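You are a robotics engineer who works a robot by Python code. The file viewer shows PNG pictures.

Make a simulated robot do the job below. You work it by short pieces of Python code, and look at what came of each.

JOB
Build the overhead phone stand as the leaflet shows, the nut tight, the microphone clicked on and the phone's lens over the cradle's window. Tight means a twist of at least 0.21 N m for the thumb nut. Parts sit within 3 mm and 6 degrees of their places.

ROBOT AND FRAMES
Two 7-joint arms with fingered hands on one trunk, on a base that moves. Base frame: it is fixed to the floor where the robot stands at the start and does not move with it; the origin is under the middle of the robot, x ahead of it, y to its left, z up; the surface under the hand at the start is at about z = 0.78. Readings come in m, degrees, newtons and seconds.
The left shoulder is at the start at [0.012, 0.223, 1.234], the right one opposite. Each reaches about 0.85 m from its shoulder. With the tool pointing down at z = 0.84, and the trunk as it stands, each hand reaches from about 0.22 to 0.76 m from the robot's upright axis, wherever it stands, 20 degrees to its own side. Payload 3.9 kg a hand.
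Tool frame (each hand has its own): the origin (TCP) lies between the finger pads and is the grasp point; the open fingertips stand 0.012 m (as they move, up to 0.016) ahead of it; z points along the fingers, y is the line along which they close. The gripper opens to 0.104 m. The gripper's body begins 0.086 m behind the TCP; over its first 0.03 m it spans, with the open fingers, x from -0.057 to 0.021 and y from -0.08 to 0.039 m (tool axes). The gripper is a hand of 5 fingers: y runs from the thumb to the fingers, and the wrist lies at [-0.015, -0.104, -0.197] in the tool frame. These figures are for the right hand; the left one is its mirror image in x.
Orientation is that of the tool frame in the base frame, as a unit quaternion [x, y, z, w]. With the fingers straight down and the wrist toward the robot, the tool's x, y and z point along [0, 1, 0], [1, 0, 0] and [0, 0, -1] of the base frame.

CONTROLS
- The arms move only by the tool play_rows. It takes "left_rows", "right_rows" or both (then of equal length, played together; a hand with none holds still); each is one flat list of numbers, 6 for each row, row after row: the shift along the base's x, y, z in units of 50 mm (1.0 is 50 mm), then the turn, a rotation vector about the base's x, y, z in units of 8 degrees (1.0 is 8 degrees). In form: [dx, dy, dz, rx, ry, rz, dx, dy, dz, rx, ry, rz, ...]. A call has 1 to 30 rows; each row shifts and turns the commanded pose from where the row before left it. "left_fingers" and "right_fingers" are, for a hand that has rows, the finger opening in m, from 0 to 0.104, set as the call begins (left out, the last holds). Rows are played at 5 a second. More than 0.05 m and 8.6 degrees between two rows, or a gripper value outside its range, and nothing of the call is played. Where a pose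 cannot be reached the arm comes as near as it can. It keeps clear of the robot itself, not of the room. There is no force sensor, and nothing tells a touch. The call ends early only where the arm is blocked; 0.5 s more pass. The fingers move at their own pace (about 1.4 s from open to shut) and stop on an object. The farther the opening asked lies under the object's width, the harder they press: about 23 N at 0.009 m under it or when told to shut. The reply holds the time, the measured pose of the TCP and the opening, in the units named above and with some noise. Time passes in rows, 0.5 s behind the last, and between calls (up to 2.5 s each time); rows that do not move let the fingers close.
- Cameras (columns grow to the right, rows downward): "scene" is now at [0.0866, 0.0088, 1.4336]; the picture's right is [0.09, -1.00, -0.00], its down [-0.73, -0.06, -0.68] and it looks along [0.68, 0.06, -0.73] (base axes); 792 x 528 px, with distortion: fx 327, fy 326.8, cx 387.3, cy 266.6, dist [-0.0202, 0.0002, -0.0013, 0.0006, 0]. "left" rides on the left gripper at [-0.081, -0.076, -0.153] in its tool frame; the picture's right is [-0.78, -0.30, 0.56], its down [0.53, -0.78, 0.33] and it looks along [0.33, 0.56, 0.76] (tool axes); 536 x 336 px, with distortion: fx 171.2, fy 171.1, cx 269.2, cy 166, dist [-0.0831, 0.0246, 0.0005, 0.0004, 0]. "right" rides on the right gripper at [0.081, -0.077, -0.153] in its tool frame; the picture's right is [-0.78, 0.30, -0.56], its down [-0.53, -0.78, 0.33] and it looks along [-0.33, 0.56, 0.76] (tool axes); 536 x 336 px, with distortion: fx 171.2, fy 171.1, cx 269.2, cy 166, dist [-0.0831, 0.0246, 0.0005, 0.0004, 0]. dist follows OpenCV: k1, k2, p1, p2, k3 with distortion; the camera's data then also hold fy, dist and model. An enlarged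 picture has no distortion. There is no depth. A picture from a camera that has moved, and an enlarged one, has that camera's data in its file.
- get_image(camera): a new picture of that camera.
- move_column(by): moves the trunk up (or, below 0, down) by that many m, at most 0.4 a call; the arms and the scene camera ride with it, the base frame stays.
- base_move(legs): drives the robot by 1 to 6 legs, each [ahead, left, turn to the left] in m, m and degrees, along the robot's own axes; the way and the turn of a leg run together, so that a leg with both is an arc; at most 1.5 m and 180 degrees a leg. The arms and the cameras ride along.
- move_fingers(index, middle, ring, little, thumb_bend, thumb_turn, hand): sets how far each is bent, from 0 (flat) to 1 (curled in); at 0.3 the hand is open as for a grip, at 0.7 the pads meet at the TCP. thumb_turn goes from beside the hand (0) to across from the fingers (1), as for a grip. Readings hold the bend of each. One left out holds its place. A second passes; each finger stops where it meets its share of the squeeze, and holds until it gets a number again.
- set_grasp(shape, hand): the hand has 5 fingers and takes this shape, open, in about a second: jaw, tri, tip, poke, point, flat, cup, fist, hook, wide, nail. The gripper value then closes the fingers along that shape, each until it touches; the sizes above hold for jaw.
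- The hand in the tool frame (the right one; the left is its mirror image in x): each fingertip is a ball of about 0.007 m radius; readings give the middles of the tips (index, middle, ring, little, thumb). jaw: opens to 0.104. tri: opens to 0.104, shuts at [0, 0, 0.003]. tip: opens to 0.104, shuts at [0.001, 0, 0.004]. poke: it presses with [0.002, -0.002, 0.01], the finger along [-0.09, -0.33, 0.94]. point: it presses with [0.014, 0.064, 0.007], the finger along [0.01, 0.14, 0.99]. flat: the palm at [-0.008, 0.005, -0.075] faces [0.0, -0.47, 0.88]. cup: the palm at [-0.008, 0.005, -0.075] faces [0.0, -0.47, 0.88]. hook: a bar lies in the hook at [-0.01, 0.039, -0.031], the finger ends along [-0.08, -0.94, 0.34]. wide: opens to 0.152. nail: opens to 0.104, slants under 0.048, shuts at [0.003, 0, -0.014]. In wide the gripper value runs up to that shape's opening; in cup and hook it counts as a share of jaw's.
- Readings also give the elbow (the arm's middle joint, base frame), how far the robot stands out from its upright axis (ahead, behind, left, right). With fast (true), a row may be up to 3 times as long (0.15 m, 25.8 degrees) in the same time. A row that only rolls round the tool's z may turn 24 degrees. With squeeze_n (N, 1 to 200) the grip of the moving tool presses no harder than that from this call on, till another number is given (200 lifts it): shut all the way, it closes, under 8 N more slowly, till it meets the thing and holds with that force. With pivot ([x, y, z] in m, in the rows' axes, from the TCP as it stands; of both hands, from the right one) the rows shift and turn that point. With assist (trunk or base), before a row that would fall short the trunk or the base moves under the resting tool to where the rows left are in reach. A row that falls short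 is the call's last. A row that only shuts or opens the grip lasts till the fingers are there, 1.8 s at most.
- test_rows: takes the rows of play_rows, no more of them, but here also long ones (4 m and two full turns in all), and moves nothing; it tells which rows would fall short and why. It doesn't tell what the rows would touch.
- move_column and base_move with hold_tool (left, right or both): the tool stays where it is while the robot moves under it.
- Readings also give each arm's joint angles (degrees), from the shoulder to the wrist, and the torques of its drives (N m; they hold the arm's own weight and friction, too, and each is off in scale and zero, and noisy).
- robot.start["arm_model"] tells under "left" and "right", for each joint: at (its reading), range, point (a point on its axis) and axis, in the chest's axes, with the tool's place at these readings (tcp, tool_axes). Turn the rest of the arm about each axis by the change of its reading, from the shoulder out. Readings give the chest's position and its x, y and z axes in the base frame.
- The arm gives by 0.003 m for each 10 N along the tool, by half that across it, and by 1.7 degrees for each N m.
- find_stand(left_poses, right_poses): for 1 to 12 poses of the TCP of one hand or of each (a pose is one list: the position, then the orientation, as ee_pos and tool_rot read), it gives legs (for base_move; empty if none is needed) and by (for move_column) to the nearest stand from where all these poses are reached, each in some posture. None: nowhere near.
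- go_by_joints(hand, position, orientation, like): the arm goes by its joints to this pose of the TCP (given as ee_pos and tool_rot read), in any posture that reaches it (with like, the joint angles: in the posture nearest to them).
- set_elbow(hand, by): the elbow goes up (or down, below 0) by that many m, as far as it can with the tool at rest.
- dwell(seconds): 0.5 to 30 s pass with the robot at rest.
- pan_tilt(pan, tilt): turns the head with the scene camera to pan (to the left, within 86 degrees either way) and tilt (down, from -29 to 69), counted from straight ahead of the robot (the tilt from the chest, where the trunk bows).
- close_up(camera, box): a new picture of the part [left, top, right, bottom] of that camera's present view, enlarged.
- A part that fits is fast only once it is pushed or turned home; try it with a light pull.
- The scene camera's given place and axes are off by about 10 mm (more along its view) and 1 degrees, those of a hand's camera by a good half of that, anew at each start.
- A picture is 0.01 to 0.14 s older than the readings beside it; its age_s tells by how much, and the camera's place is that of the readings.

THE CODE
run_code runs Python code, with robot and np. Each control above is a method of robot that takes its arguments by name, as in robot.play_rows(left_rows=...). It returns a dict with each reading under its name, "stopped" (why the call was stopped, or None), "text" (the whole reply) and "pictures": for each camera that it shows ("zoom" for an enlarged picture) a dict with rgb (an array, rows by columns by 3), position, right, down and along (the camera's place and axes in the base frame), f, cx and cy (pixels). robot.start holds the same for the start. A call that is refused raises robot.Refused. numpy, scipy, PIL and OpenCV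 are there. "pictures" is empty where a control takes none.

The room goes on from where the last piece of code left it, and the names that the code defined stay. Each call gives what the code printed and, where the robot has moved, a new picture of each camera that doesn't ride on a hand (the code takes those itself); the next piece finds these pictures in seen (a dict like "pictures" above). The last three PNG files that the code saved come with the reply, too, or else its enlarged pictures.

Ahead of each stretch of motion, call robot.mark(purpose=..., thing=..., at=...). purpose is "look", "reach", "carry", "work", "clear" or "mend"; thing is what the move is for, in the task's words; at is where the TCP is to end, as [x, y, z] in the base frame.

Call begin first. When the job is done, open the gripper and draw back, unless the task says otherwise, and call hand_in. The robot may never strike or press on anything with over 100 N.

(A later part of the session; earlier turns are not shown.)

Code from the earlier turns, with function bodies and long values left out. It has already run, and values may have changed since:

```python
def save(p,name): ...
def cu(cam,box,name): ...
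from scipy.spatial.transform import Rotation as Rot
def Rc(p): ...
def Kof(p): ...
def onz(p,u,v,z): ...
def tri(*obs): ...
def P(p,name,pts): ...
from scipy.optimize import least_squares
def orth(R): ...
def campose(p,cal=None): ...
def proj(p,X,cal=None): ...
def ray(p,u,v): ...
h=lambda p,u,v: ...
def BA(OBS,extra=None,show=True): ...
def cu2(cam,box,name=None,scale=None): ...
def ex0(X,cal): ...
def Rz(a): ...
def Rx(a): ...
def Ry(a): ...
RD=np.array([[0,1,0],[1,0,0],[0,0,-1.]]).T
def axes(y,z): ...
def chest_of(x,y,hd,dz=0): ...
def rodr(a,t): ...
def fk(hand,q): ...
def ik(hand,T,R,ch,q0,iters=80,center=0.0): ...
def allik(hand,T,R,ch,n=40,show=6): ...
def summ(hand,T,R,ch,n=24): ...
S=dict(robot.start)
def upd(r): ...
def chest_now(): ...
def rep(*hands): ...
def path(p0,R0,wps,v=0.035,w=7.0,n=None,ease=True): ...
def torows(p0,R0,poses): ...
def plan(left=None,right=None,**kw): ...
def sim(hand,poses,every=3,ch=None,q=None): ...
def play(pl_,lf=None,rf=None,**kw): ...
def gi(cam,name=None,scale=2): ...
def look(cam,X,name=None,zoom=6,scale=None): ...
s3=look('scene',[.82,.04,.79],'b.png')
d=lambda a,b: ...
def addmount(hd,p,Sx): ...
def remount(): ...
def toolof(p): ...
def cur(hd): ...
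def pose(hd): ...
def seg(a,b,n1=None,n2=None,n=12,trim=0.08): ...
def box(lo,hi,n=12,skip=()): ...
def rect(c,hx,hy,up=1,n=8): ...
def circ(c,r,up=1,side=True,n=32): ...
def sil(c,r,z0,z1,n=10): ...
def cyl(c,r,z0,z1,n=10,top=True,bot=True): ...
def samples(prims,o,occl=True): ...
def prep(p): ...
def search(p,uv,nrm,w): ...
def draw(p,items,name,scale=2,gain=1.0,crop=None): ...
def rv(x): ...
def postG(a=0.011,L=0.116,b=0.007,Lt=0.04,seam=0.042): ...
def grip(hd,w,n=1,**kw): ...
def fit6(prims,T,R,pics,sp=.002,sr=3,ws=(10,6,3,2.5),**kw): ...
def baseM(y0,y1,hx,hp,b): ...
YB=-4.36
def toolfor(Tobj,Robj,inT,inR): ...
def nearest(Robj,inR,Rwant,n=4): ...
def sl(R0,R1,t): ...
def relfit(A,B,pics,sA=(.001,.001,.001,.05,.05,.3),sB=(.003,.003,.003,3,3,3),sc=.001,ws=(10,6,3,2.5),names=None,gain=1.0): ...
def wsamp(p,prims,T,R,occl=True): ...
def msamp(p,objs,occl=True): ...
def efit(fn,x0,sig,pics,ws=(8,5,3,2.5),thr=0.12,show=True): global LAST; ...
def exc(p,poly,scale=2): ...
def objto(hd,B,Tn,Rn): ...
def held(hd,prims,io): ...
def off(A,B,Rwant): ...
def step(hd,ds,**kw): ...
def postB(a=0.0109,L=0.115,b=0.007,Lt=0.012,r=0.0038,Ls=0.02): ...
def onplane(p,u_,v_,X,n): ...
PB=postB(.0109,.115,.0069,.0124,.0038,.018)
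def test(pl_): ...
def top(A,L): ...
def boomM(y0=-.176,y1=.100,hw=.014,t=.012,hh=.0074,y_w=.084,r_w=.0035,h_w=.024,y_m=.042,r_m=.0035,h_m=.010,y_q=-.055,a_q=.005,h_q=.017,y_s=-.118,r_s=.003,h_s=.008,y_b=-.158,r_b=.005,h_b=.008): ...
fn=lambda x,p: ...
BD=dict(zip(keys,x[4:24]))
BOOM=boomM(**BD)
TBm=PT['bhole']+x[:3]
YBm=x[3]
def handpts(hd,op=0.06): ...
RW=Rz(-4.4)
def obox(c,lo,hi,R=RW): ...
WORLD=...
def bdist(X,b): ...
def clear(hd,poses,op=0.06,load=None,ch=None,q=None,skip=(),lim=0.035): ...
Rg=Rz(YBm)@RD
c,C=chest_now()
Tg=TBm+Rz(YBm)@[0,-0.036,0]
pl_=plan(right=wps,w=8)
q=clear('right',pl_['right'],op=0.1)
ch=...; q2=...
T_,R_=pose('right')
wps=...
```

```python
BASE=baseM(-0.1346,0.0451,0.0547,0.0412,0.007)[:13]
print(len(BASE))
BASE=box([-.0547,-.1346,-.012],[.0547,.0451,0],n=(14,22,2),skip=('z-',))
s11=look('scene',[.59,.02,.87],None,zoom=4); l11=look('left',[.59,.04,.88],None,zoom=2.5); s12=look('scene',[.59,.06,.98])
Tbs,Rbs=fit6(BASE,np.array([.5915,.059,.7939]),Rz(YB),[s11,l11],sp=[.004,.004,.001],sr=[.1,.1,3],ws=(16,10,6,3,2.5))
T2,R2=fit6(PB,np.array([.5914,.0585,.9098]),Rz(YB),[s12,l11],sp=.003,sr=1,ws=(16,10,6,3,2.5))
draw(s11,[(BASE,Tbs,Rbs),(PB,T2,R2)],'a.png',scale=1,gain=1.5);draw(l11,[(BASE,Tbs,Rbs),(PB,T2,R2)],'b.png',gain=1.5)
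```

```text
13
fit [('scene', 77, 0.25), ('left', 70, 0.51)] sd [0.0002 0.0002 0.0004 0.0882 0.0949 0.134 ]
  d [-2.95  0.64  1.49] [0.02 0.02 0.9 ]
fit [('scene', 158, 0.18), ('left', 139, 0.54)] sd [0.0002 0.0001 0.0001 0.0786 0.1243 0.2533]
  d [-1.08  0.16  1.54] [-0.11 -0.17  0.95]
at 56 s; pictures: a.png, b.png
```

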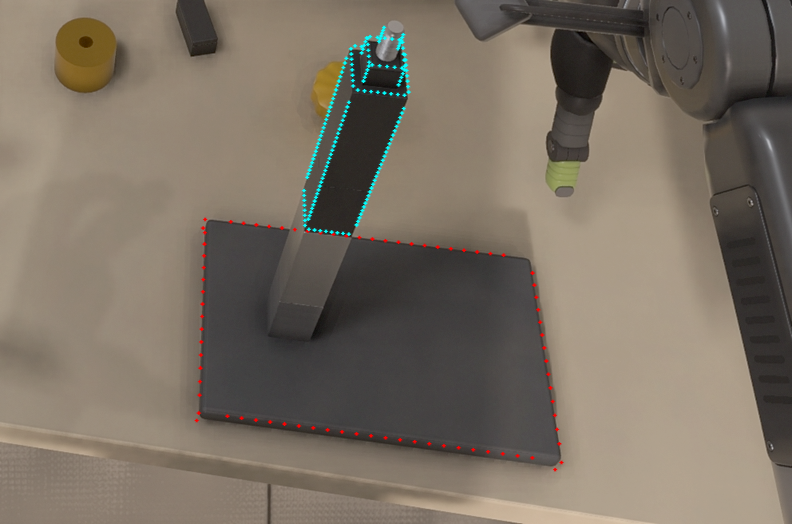

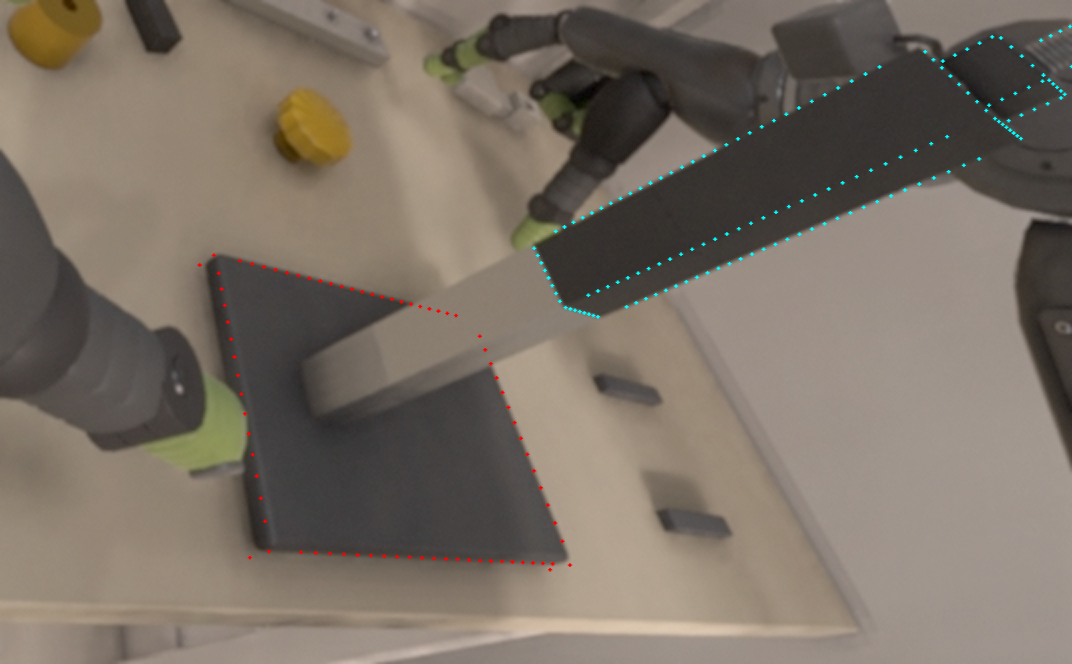

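```python
YB=-3.45; WORLD['post']=obox([.5897,.059,0],[-.011,-.011,.79],[.011,.011,1.056])
Tg=TBm+Rz(YBm)@[0,-0.040,0]; Tg[2]=0.7945
wps=[([0.80,-0.045,0.83],Rg),(Tg+[-.002,-.002,.028],Rg)]
pl_=plan(right=wps); clear('right',pl_['right'],op=0.06)
robot.mark(purpose='reach',thing='boom',at=Tg.tolist())
play(pl_,rf=0.052); rep('right'); print(S['right_fingertips'])
clear('right',[(Tg,Rg)],op=0.05)
r10=look('right',TBm+[0,0.0,0],None,zoom=2.2); s13=look('scene',TBm+[0,0.0,0])
T2,R2=fit6(BOOM,TBm,Rz(YBm),[r10],sp=[.003,.003,.001],sr=[.1,.1,.5]); draw(r10,[(BOOM,T2,R2)],'a.png')
T3,R3=fit6(BOOM,TBm,Rz(YBm),[s13],sp=[.003,.003,.001],sr=[.1,.1,.5]); draw(s13,[(BOOM,T3,R3)],'b.png',scale=1)
```

```text
right 7 rows; end q [ 41.   1. -13.  58.   0. -62.  16.] elbow [ 0.45 -0.05  1.  ] ikerr 0.0 | {'shelf/wrist': (0.019, 3), 'knob/thumbtip': (0.025, 3), 'table/tip': (0.028, 6), 'table/thumbtip': (0.029, 6), 'post/forearm': (0.017, 6), 'back/pip': (0.024, 6)}
right [0.8494 0.0165 0.8175] y [ 0.998 -0.065 -0.   ] z [-0.001 -0.004 -1.   ] open 0.052 q [43.2, 8.1, -27.7, 58.6, 8.9, -61.3, 25.3] elb [0.4551, -0.0797, 1.0072]
t 58.6 stopped None base [0.2074, 0.1853, -0.5] out [0.708, 0.336, 0.374, 0.331]
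[[0.0086, 0.0326, 0.0045], [-0.0096, 0.033, 0.0046], [-0.0247, -0.007, -0.0555], [-0.037, -0.0077, -0.0617], [0.0, -0.0341, 0.0036]]
right 1 rows; end q [ 43.   7. -28.  53.   9. -56.  25.] elbow [ 0.45 -0.07  1.01] ikerr 0.0 | {'post/forearm': (0.028, 0), 'back/pip': (0.024, 0), 'table/tip': (0.0, 0), 'table/pip': (0.029, 0), 'table/thumbtip': (0.001, 0), 'table/thumb': (0.03, 0)}
fit [('right', 240, 0.57)] sd [0.0001 0.0001 0.0003 0.0867 0.0985 0.0812]
  d [-1.28  0.5  -0.61] [-0.04  0.01 -0.24]
fit [('scene', 213, 0.42)] sd [0.0006 0.0001 0.0007 0.0969 0.0976 0.1156]
  d [-0.37 -0.13  0.17] [-0.   -0.01  0.07]
at 59 s; pictures: scene, a.png, b.png
```

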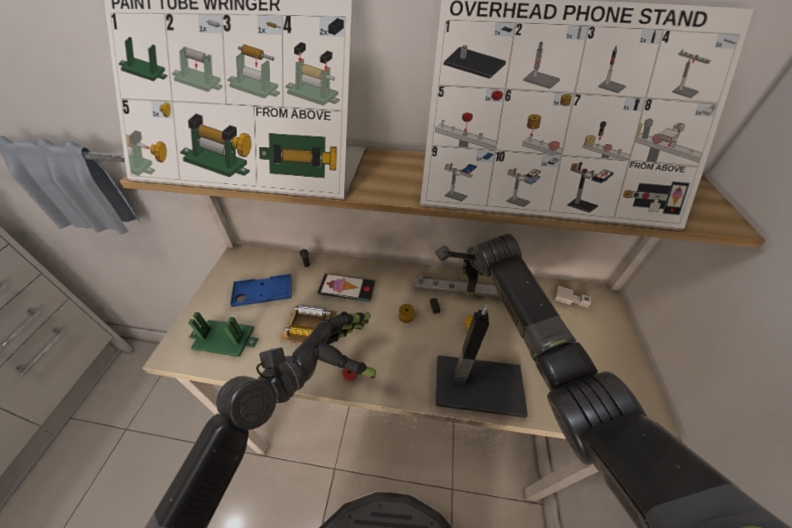

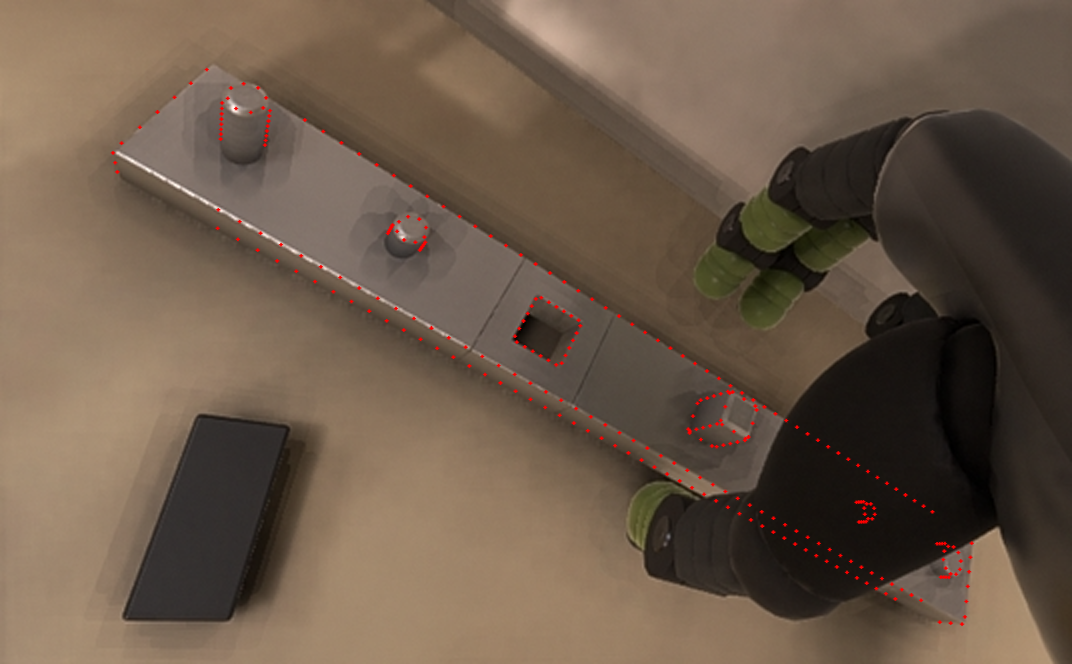

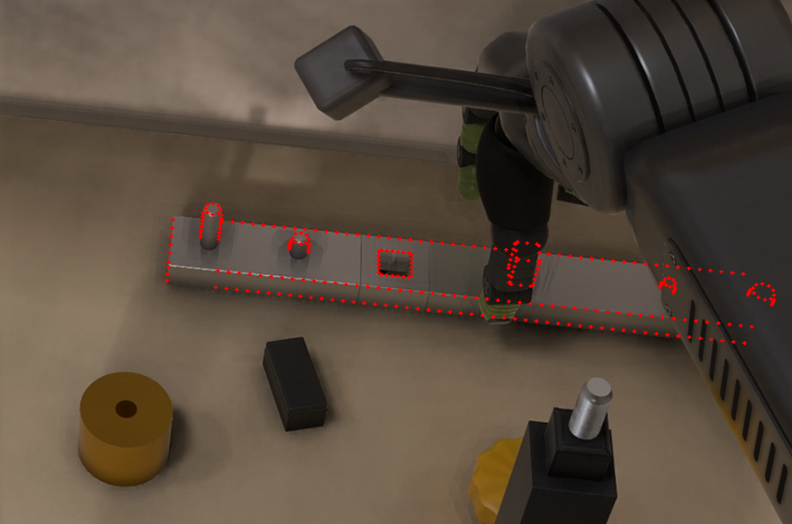

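```python
Tg=T2+R2@[0,-0.040,0]; Tg[2]=T2[2]+0.0006
play(plan(right=[(Tg,R2@RD)],v=0.008)); rep('right'); print(Tg,S['right_joint torques'])
r10=look('right',TBm+[0,0.0,0],None,zoom=2.2)
T2,R2=fit6(BOOM,T2,R2,[r10],sp=[.003,.003,.003],sr=[.1,.1,.5]); Th,Rh=toolof(r10); print('boom in tool',Rh.T@(T2-Th))
if abs((Rh.T@(T2-Th))[2])<0.002:
    grip('right',0.0); rep('right'); print(S['right_fingertips'])
    r10=look('right',TBm+[0,0.0,0],None,zoom=2.2)
    T2,R2=fit6(BOOM,T2,R2,[r10],sp=[.003,.003,.003],sr=[3,1,2]); Th,Rh=toolof(r10); inT=Rh.T@(T2-Th); inR=Rh.T@R2; print(inT,inR)
draw(r10,[(BOOM,T2,R2)],'a.png')
```

```text
right [0.8494 0.0147 0.7986] y [ 0.998 -0.065 -0.001] z [-0.001 -0.004 -1.   ] open 0.052 q [42.8, 7.6, -27.8, 55.3, 8.4, -57.8, 25.3] elb [0.4505, -0.0766, 1.0027]
t 60.0 stopped None base [0.2074, 0.1853, -0.5] out [0.708, 0.336, 0.374, 0.328]
[0.8492 0.0169 0.7948] [14.08, -1.3, 1.89, 8.43, -0.18, 0.27, -0.15]
fit [('right', 235, 0.67)] sd [0.0001 0.0001 0.0003 0.0859 0.0981 0.0793]
  d [ 0.33 -0.68  0.26] [-0.04  0.01 -0.08]
boom in tool [0.0416 0.     0.004 ]
at 60 s; pictures: scene, a.png
```

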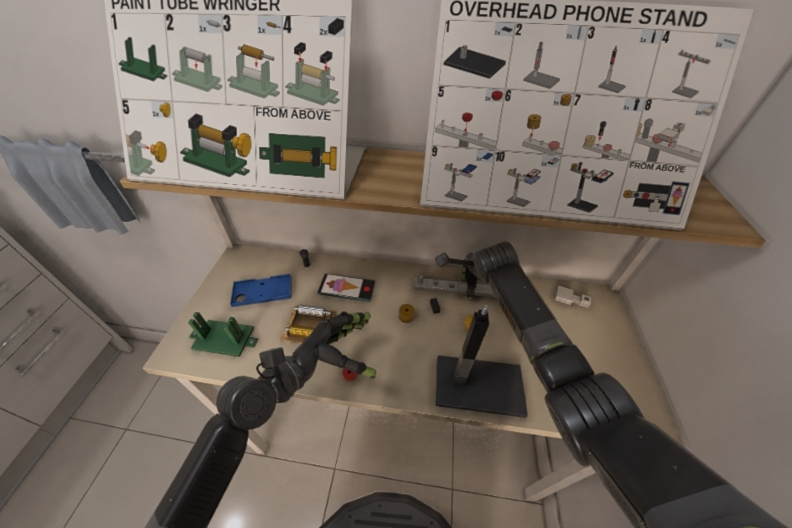

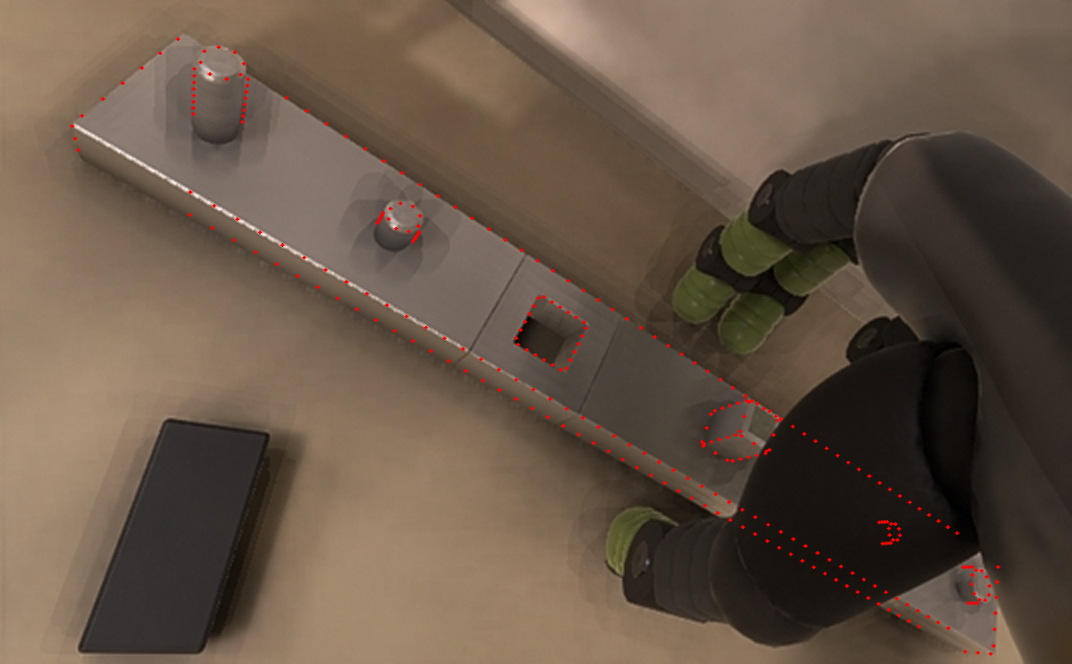

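```python
LOG=[]
def upd(r):
    for k,v in r.items():
        if k not in('pictures','text'): S[k]=v
    LOG.append({k:v for k,v in S.items() if k not in('pictures','arm_model')})
    return r
step('right',[(0,0.5,-3.3)]); rep('right'); print(S['right_joint torques'])
r10=look('right',TBm+[0,0.0,0],None,zoom=2.2)
T2,R2=fit6(BOOM,T2,R2,[r10],sp=[.003,.003,.003],sr=[.1,.1,.5]); Th,Rh=toolof(r10); print('boom in tool',Rh.T@(T2-Th))
if abs((Rh.T@(T2-Th))[2])<0.0025:
    grip('right',0.0); rep('right'); print(S['right_fingertips'],S['right_joint torques'])
    r10=look('right',TBm+[0,0.0,0],None,zoom=2.2)
    T2,R2=fit6(BOOM,T2,R2,[r10],sp=[.003,.003,.003],sr=[1,3,2]); Th,Rh=toolof(r10); inT=Rh.T@(T2-Th); inR=Rh.T@R2; print(inT,inR)
draw(r10,[(BOOM,T2,R2)],'a.png')
```

```text
right [0.8494 0.0142 0.7954] y [ 0.998 -0.065  0.001] z [ 0.001 -0.003 -1.   ] open 0.052 q [42.8, 7.3, -27.9, 54.3, 8.3, -57.0, 25.3] elb [0.454, -0.0765, 1.0074]
t 60.5 stopped None base [0.2074, 0.1853, -0.5] out [0.708, 0.336, 0.374, 0.327]
[13.69, -0.93, 1.84, 8.88, -0.14, 0.2, -0.2]
fit [('right', 228, 0.58)] sd [0.0001 0.0001 0.0002 0.0852 0.098  0.0761]
  d [-0.86 -0.42  0.98] [-0.04  0.   -0.06]
boom in tool [ 0.0416 -0.0008 -0.0001]
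right [0.8492 0.0143 0.7952] y [ 0.998 -0.065  0.001] z [ 0.001 -0.003 -1.   ] open 0.0227 q [42.8, 7.3, -27.9, 54.4, 8.3, -57.0, 25.4] elb [0.454, -0.0765, 1.0074]
t 62.4 stopped None base [0.2074, 0.1853, -0.5] out [0.698, 0.336, 0.374, 0.327]
[[0.0081, 0.0187, 0.0036], [-0.0102, 0.0175, 0.0043], [-0.0244, -0.007, -0.0603], [-0.0362, -0.007, -0.0672], [0.0002, -0.0212, 0.0031]] [14.37, -0.2, 1.65, 9.14, -0.14, 0.23, -0.22]
fit [('right', 231, 0.56)] sd [0.0001 0.0001 0.0003 0.1709 0.5306 0.0912]
  d [-0.66 -0.16  0.24] [-0.11  0.26 -1.52]
[ 0.0413 -0.0012 -0.0005] [[-0.0303  0.9995  0.0009]
 [ 0.9995  0.0303  0.0057]
 [ 0.0057  0.0011 -1.    ]]
at 62 s; pictures: scene, a.png
```

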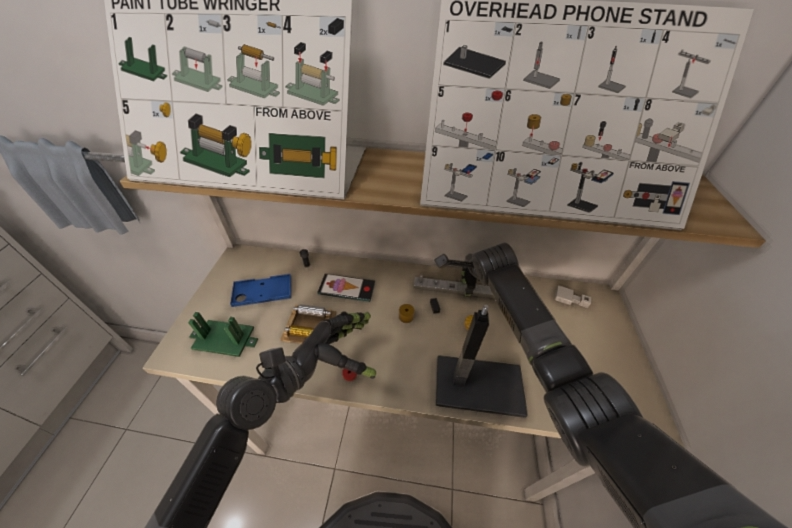

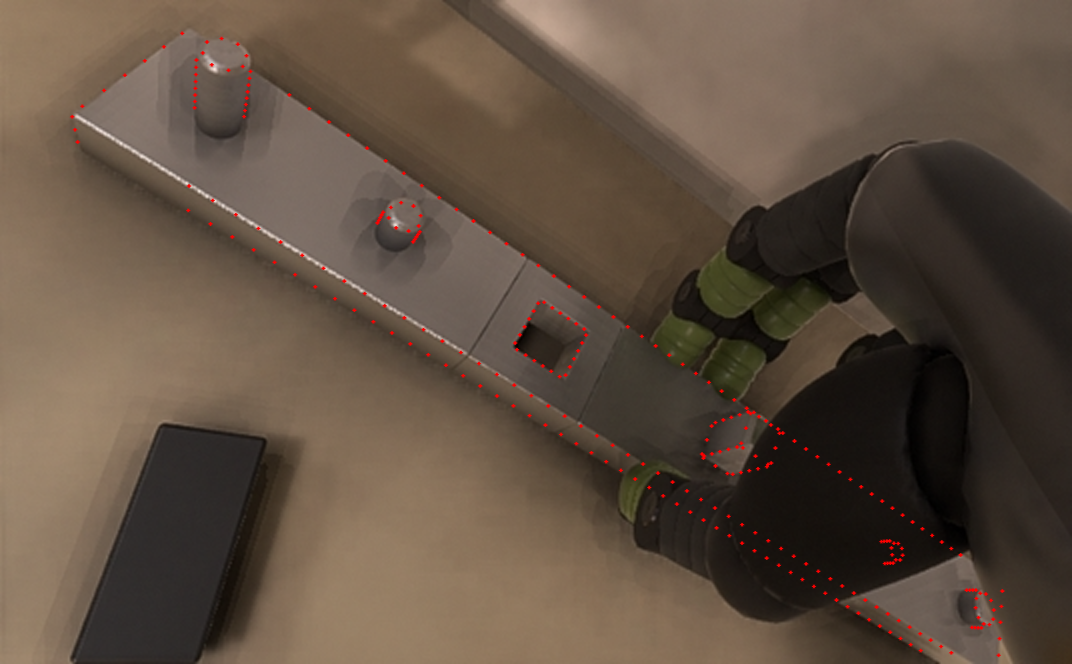

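```python
def loadpts(lo,hi,inT,inR,n=(2,12,2)):
    g=np.array(np.meshgrid(*[np.linspace(lo[i],hi[i],n[i]) for i in range(3)])).reshape(3,-1).T
    return g@inR.T+inT
LB=loadpts([-.015,-.175,-.012],[.015,.1,0],inT,inR,(2,30,2))
T_,R_=pose('right')
Ro=Rz(YB); _,Rt=toolfor(np.zeros(3),Ro,inT,inR)
wps=[(T_+[-0.002,-0.003,0.022],R_),([0.80,-0.06,0.84],Rt),([0.70,-0.175,0.865],Rt)]
pl_=plan(right=wps,v=0.03); clear('right',pl_['right'],op=0.03,load=LB,skip=('table',))
robot.mark(purpose='carry',thing='boom',at=[0.587,0.018,1.085])
play(pl_); rep('right'); print(S['right_joint torques'])
H=held('right',BOOM,(inT,inR)); r10=look('right',H[1],None,zoom=2.2); s14=look('scene',H[1]+[0,-0.04,0],None,zoom=4.5)
T2,R2=fit6(BOOM,H[1],H[2],[r10,s14],sp=.003,sr=[4,4,2],ws=(16,10,6,3,2.5)); draw(r10,[(BOOM,T2,R2)],'a.png'); draw(s14,[(BOOM,T2,R2)],'b.png',scale=1)
```

```text
right 11 rows; end q [ 16.  39. -10. 100.  32. -70.  16.] elbow [ 0.31 -0.25  0.99] ikerr 0.0 | {'post/forearm': (0.031, 0), 'shelf/wrist': (0.012, 3), 'back/pip': (0.032, 0), 'leaflets/wrist': (0.029, 3), 'knob/load': (0.026, 5), 'doorframe/elbow': (0.034, 10)}
right [ 0.7022 -0.1736  0.864 ] y [ 1.    -0.029  0.006] z [ 0.006  0.004 -1.   ] open 0.0212 q [16.0, 39.1, -10.2, 99.6, 32.1, -70.2, 16.4] elb [0.3055, -0.246, 0.9924]
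t 65.9 stopped None base [0.2074, 0.1853, -0.5] out [0.551, 0.337, 0.373, 0.502]
[9.2, 8.54, 4.19, 8.44, -0.12, 0.3, -0.19]
fit [('right', 161, 1.06), ('scene', 136, 1.0)] sd [0.0002 0.0001 0.0003 0.1522 0.6273 0.0954]
  d [-2.05 -1.53 -2.65] [-0.45 -0.81  2.58]
at 66 s; pictures: scene, a.png, b.png
```

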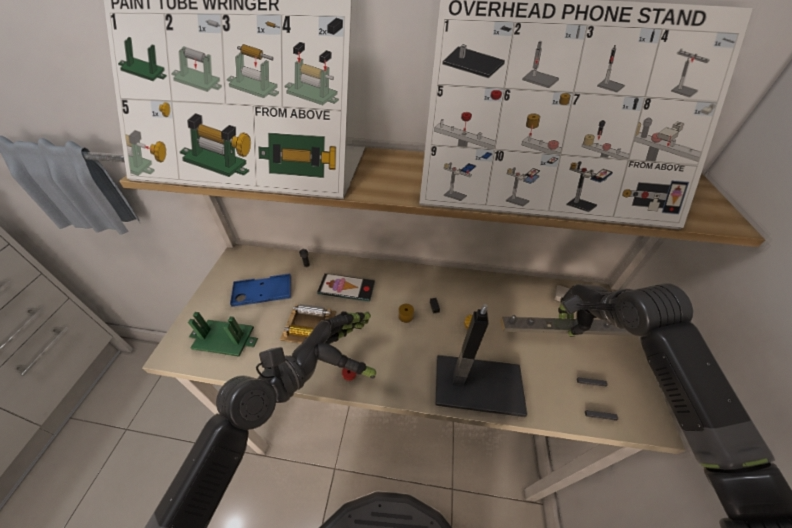

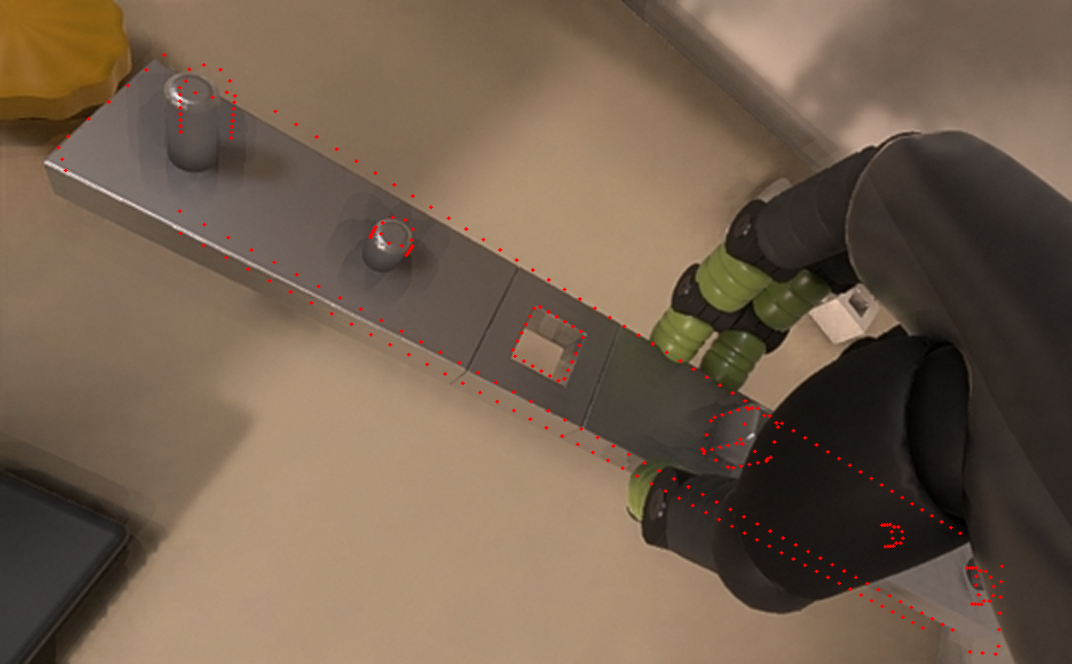

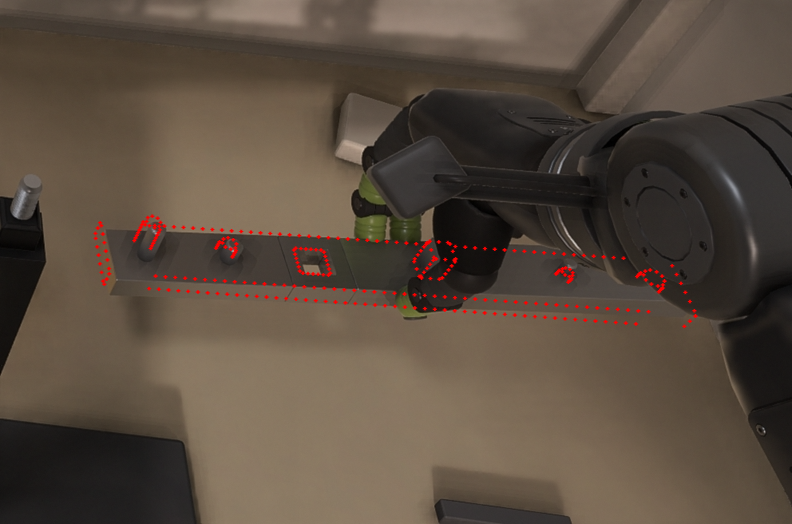

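```python
def pfit(T,R,obs,sp=.02,sr=20):
    f=lambda y:np.r_[y,np.concatenate([proj(p,T+y[:3]*sp+rv(y[3:]*sr)@R@np.array(X))-[u_,v_] for (p,u_,v_),X in obs])]
    s_=least_squares(f,np.zeros(6)); print('pfit res',abs(s_.fun[6:]).max().round(1)); return T+s_.x[:3]*sp,rv(s_.x[3:]*sr)@R
T2,R2=pfit(T2,R2,[(h(r10,45,161),[-.015,.1,0]),(h(r10,155,60),[.015,.1,0]),(h(r10,190,89),[0,.083,.0238]),(h(r10,548,348),[0,0,0]),((s14,113,281),[-.015,.1,0]),((s14,106,229),[.015,.1,0]),((s14,156,228),[0,.083,.0238]),((s14,313,262),[0,0,0])])
def fit6s(prims,T,R,pics,sp=.003,sr=2,sc=.001,ws=(6,4,3,2.5)):
    n=len(pics); ids={id(p):i for i,p in enumerate(pics)}
    fn=lambda x,p:(prims,T+x[:3]+x[6+3*ids[id(p)]:9+3*ids[id(p)]],rv(x[3:6])@R)
    x=efit(fn,np.zeros(6+3*n),np.r_[np.ones(3)*sp,np.ones(3)*sr,np.ones(3*n)*sc],pics,ws=ws,show=False); print(LAST,'d',(x[:3]*1000).round(2),x[3:6].round(2),'shifts',(x[6:]*1000).round(1))
    return [fn(x,p) for p in pics],(prims,T+x[:3],rv(x[3:6])@R)
O,B=fit6s(BOOM,T2,R2,[r10,s14]); draw(r10,[O[0]],'a.png'); draw(s14,[O[1]],'b.png',scale=1)
Th,Rh=toolof(r10); inT=Rh.T@(O[0][1]-Th); inR=Rh.T@O[0][2]; print(inT,inR,np.degrees(Rot.from_matrix(B[2]@Ro.T).as_rotvec()),S['right_fingertips'])
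```

```text
pfit res 3.8
[('right', 212, 0.55), ('scene', 250, 0.7)] d [ 0.08 -0.22  0.37] [0.36 2.4  0.36] shifts [ 0.2  0.5 -0.2 -0.2 -0.6  0.2]
[ 0.0397 -0.0048 -0.0002] [[ 0.0487  0.9987  0.0149]
 [ 0.9983 -0.0491  0.0311]
 [ 0.0318  0.0133 -0.9994]] [-0.4897  1.4876  4.6035] [[0.008, 0.0174, 0.0033], [-0.0097, 0.0175, 0.0033], [-0.0253, -0.004, -0.0662], [-0.0376, -0.0049, -0.0714], [-0.0017, -0.0209, 0.0032]]
at 66 s; pictures: a.png, b.png
```

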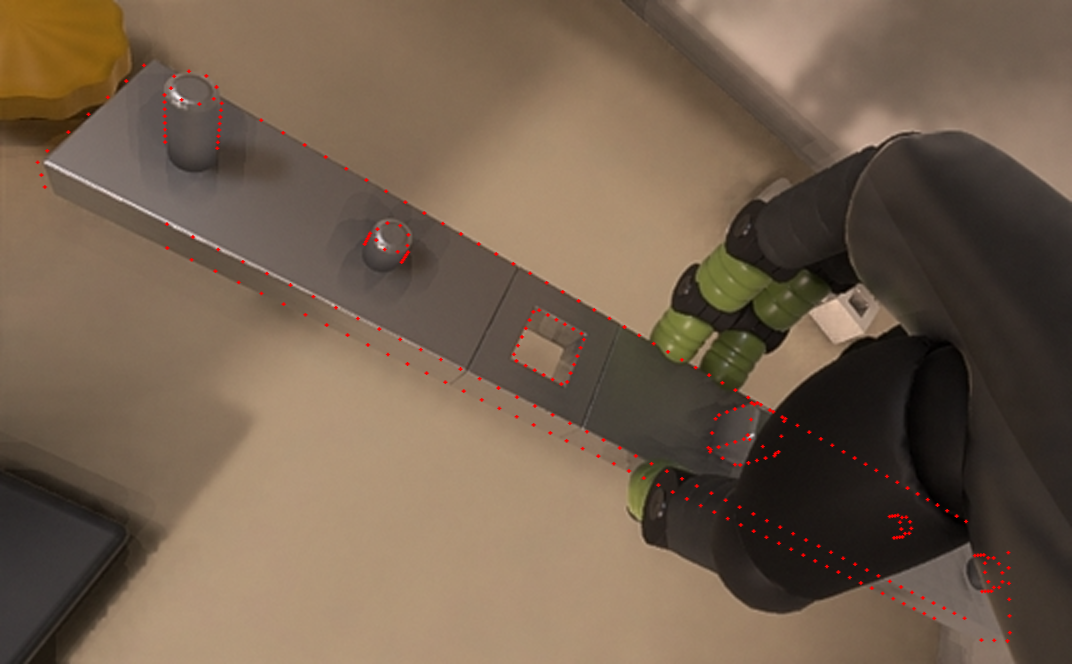

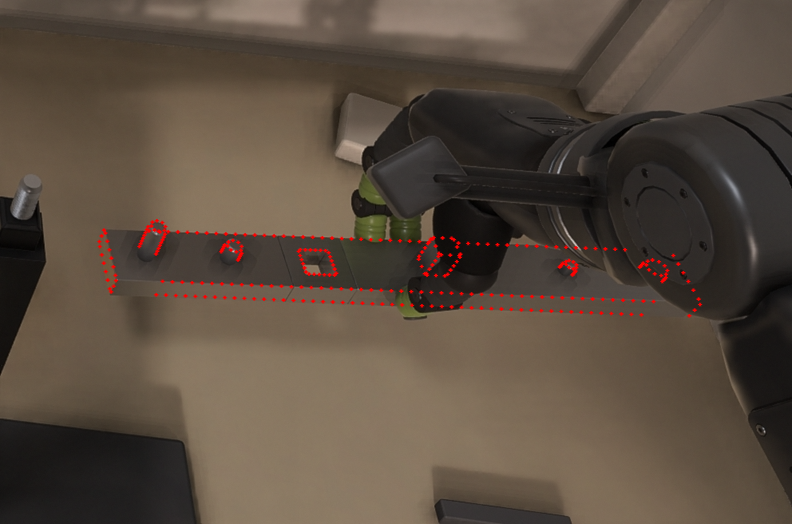

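```python
STUD=np.array([.5897,.059,1.0250])  # shoulder of the black post
Tt,Rt=toolfor(STUD+[0,0,0.012+0.043],Ro,inT,inR); print(Tt)
LB=loadpts([-.015,-.175,-.012],[.015,.1,0],inT,inR,(2,30,2))
T_,R_=pose('right'); c,C=chest_now()
for d_ in([-0.11,0.06,0],[-0.13,0.06,0],[-0.11,0.06,0.04]):
    d_=np.array(d_); T1=T_+d_
    w=[([T1[0],T1[1]-0.005,1.04],Rt),([.587,-0.085,1.085],Rt),(Tt+[0,-0.02,0.005],Rt),(Tt,Rt)]
    ps_=path(T1,R_,w); q=clear('right',ps_,op=0.03,load=LB,ch=(c+d_,C)); sim('right',ps_,3,ch=(c+d_,C))
```

```text
[0.5902 0.019  1.0794]
right 12 rows; end q [  49.   29.  -24.  115.   30. -111.   38.] elbow [ 0.33 -0.14  1.05] ikerr 0.0002 | {'post/load': (0.013, 11), 'post/tip': (0.026, 11), 'post/thumbtip': (0.027, 11)}
0 [ 0.592 -0.115  0.882] [ 18.  39. -10. 101.  33. -73.  17.] err 0.0 elbow [ 0.2  -0.19  0.99] wrist [ 0.49 -0.13  1.08]
3 [ 0.592 -0.118  0.981] [ 27.  42.  -8. 107.  37. -87.  21.] err 0.0 elbow [ 0.23 -0.2   1.02] wrist [ 0.48 -0.13  1.18]
6 [ 0.589 -0.105  1.071] [  40.   42.   -9.  110.   40. -101.   25.] err 0.0 elbow [ 0.28 -0.2   1.06] wrist [ 0.48 -0.11  1.26]
9 [ 0.59  -0.016  1.085] [  48.   33.  -20.  114.   33. -109.   35.] err 0.0 elbow [ 0.32 -0.16  1.06] wrist [ 0.48 -0.02  1.28]
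11 [0.59  0.019 1.079] [  49.   29.  -24.  115.   30. -111.   38.] err 0.0002 elbow [ 0.33 -0.14  1.05] wrist [0.48 0.01 1.27]
right 12 rows; end q [  50.   28.  -24.  110.   29. -108.   36.] elbow [ 0.32 -0.13  1.06] ikerr 0.0002 | {'post/load': (0.013, 11), 'post/tip': (0.026, 11), 'post/thumbtip': (0.027, 11)}
0 [ 0.572 -0.115  0.882] [ 18.  39. -10. 101.  33. -73.  17.] err 0.0 elbow [ 0.18 -0.19  0.99] wrist [ 0.47 -0.13  1.08]
3 [ 0.572 -0.118  0.982] [ 27.  42.  -8. 107.  37. -87.  21.] err 0.0 elbow [ 0.21 -0.2   1.02] wrist [ 0.46 -0.13  1.18]
6 [ 0.58  -0.105  1.071] [  42.   42.  -10.  108.   39. -100.   24.] err 0.0 elbow [ 0.26 -0.2   1.06] wrist [ 0.47 -0.11  1.26]
9 [ 0.59  -0.016  1.085] [  49.   32.  -21.  110.   32. -107.   33.] err 0.0 elbow [ 0.31 -0.15  1.06] wrist [ 0.48 -0.02  1.28]
11 [0.59  0.019 1.079] [  50.   28.  -24.  110.   29. -108.   36.] err 0.0002 elbow [ 0.32 -0.13  1.06] wrist [0.48 0.01 1.27]
right 10 rows; end q [  42.   29.  -23.  115.   26. -106.   37.] elbow [ 0.31 -0.14  1.07] ikerr 0.0 | {'post/load': (0.013, 9), 'post/tip': (0.026, 9), 'post/thumbtip': (0.027, 9)}
0 [ 0.592 -0.115  0.923] [ 18.  40. -10. 101.  33. -73.  17.] err 0.0 elbow [ 0.2  -0.19  1.03] wrist [ 0.49 -0.13  1.12]
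3 [ 0.592 -0.119  1.027] [ 27.  42.  -8. 108.  36. -88.  22.] err 0.0 elbow [ 0.23 -0.2   1.06] wrist [ 0.48 -0.13  1.22]
6 [ 0.588 -0.056  1.085] [  38.   38.  -14.  114.   34. -101.   30.] err 0.0 elbow [ 0.28 -0.18  1.08] wrist [ 0.48 -0.06  1.28]
9 [0.59  0.019 1.079] [  42.   29.  -23.  115.   26. -106.   37.] err 0.0 elbow [ 0.31 -0.14  1.07] wrist [0.48 0.01 1.27]
at 66 s; pictures: none, as the robot has not moved
```

```python
upd(robot.base_move(legs=[[-0.12,0.06,0]],hold_tool='left')); rep()
T_,R_=pose('right')
w=[([T_[0]+0.002,T_[1]-0.003,1.04],Rt),([.587,-0.085,1.087],Rt),(Tt+[0,-0.02,0.005],Rt),(Tt,Rt)]
pl_=plan(right=w,v=0.03); clear('right',pl_['right'],op=0.03,load=LB)
if test(pl_):
    play(pl_); rep('right')
    r8=look('right',STUD+[0,0.01,0.04],'a.png',zoom=3); l7=look('left',STUD+[0,0.02,0.03],'b.png',zoom=4); s6=look('scene',STUD+[0,0,0.03],'c.png',zoom=4.5)
```

```text
left [0.597  0.2441 0.9107] y [0.977 0.212 0.003] z [ 0.2   -0.92  -0.336] open 0.1038 q [8.6, 5.6, -15.1, 97.1, 46.9, -36.8, 38.4] elb [0.1651, 0.4935, 0.9111]
right [ 0.5834 -0.1136  0.8632] y [ 1.    -0.025  0.005] z [ 0.005  0.003 -1.   ] open 0.0217 q [16.0, 39.2, -10.2, 99.7, 32.1, -70.2, 16.4] elb [0.1856, -0.1849, 0.99]
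t 69.2 stopped None base [0.0886, 0.2411, -0.0] out [0.579, 0.337, 0.308, 0.503]
right 13 rows; end q [  49.   29.  -24.  113.   29. -110.   37.] elbow [ 0.33 -0.14  1.06] ikerr 0.0002 | {'post/load': (0.013, 12), 'post/tip': (0.026, 12), 'post/thumbtip': (0.027, 12)}
in reach
right [0.5903 0.0214 1.0799] y [ 0.994 -0.107  0.03 ] z [ 0.031  0.015 -0.999] open 0.0217 q [52.1, 33.9, -29.1, 113.8, 34.7, -107.2, 42.7] elb [0.3281, -0.1578, 1.0745]
t 72.7 stopped None base [0.0887, 0.241, -0.0] out [0.58, 0.336, 0.308, 0.476]
at 73 s; pictures: scene, a.png, b.png, c.png
```

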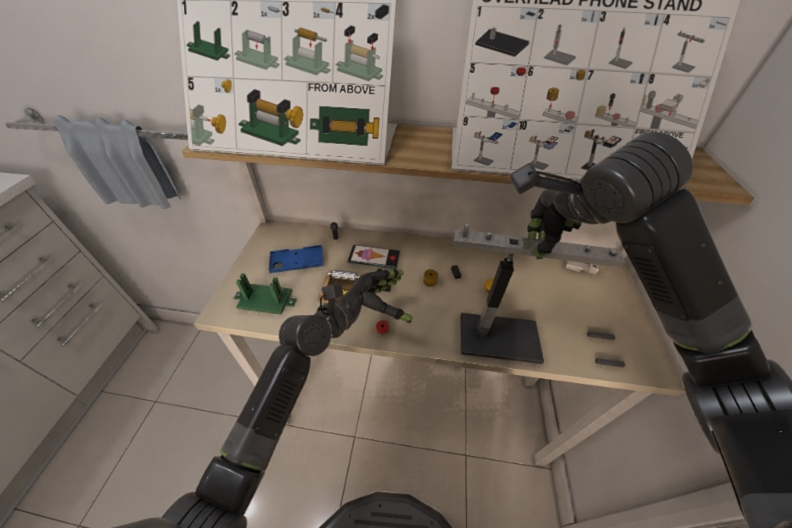

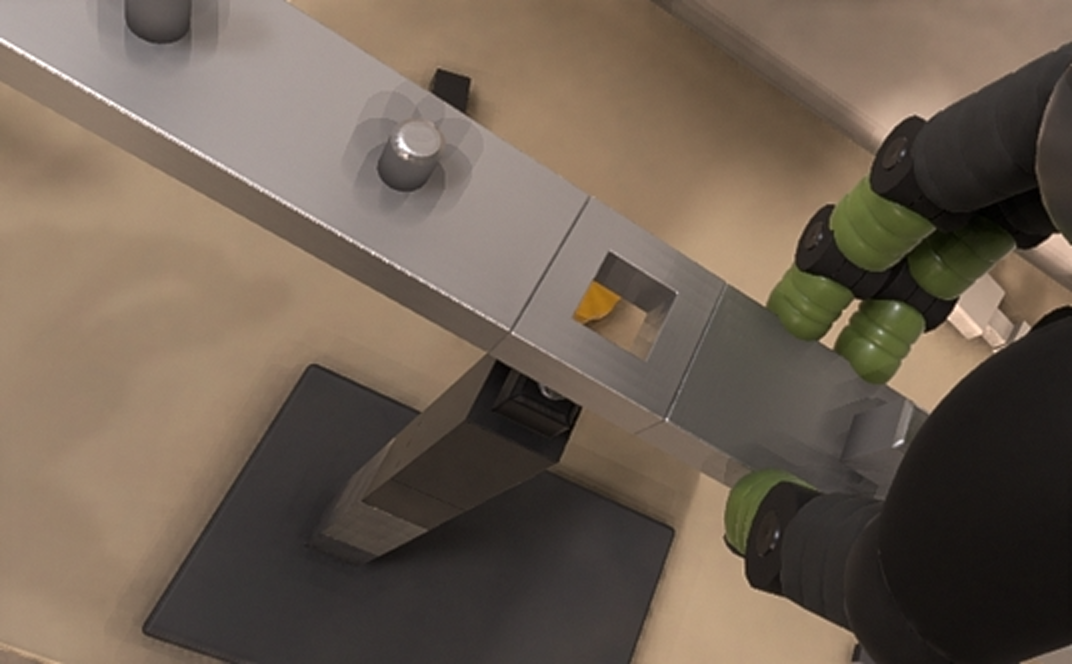

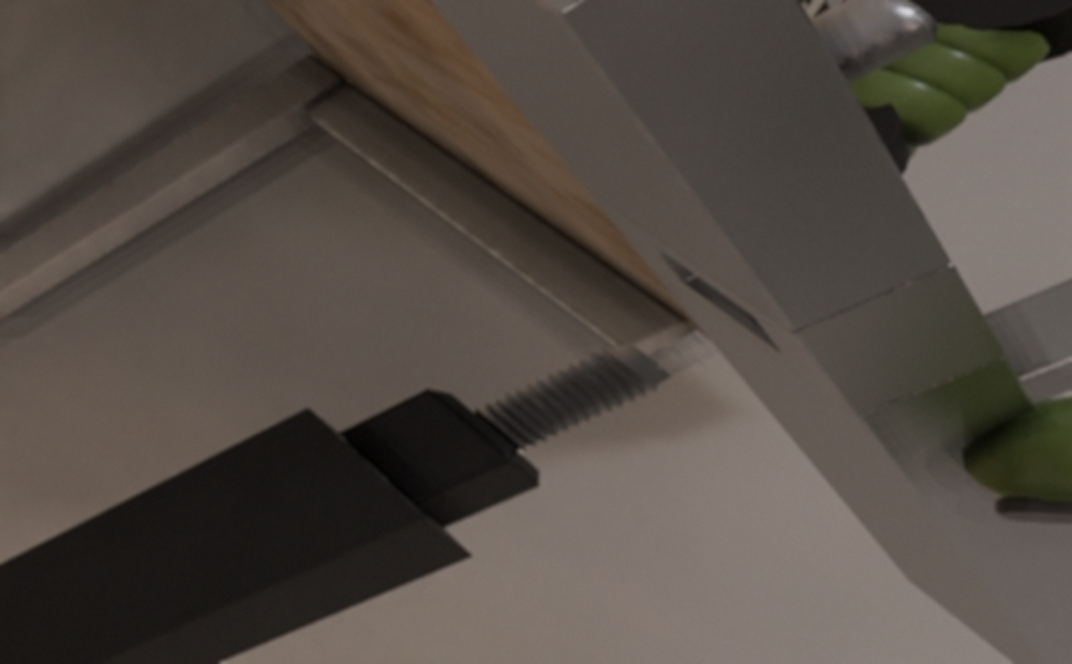

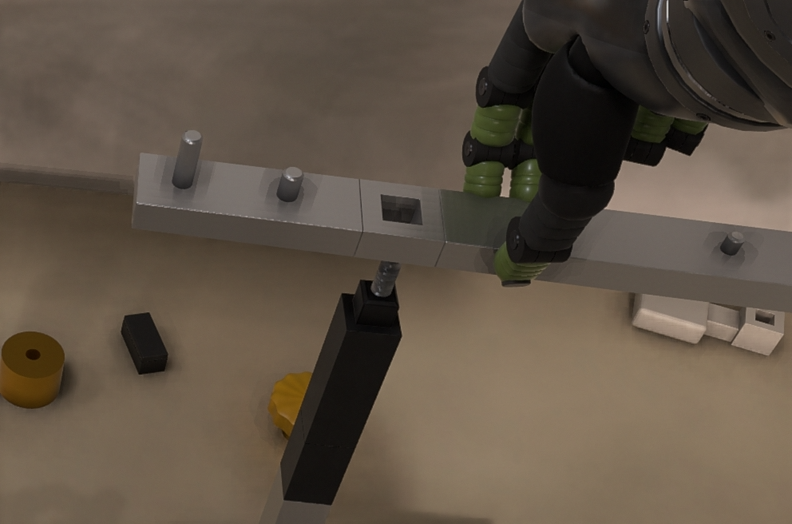

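```python
print([Rz(-YBm)@(onz(s3,a,b,TBm[2])-TBm) for a,b in[(323.5,170),(321,217),(390,176),(388,225)]])
def seam(y): return [q for q in box([-.015,y,-.012],[.015,y+.001,0],n=(6,1,4),skip=('y+',)) if q[0]=='seg' and abs(q[1][1]-q[2][1])<1e-9]
BD['t']=0.012
BOOM=boomM(**BD)+seam(0.0147)+seam(-0.0147)+rect([0,0,-.012],.0072,.0072,up=-1,n=6)
l7=look('left',STUD+[0,0.03,0.035],None,zoom=2.6); r8=look('right',STUD+[0,0.025,0.04],None,zoom=2.4); s6=look('scene',STUD+[0,-0.03,0.03],None,zoom=3.6)
A0=(PB,STUD-[0,0,.115],Rz(YB))
A,B=relfit(A0,held('right',BOOM,(inT,inR)),[r8,l7,s6],sA=(.002,.002,.002,.3,.3,.6),sB=(.003,.003,.003,1.5,2,1.5),names=['a.png','b.png','c.png'],ws=(10,8,5,3,2.5),gain=1.4)
off(top(A,.115),B,Ro); print(np.degrees(Rot.from_matrix(A[2]@Rz(YB).T).as_rotvec()))
```

```text
[array([0.0141, 0.0149, 0.    ]), array([-0.0149,  0.0152,  0.    ]), array([ 0.0147, -0.0155,  0.    ]), array([-0.0155, -0.0148,  0.    ])]
shifts [[0.2, 0.4, 0.1], [0.6, -0.6, -0.2], [-0.5, 0.3, 0.2]] [('right', 339, 0.27), ('left', 247, 0.59), ('scene', 471, 0.32)]
A [0.5895 0.0592 1.0257] off mm [ 2.51  2.65 54.42] rot [ 0.23 -1.25 -2.68]
[-0.0793 -0.1023 -0.032 ]
at 73 s; pictures: a.png, b.png, c.png
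```

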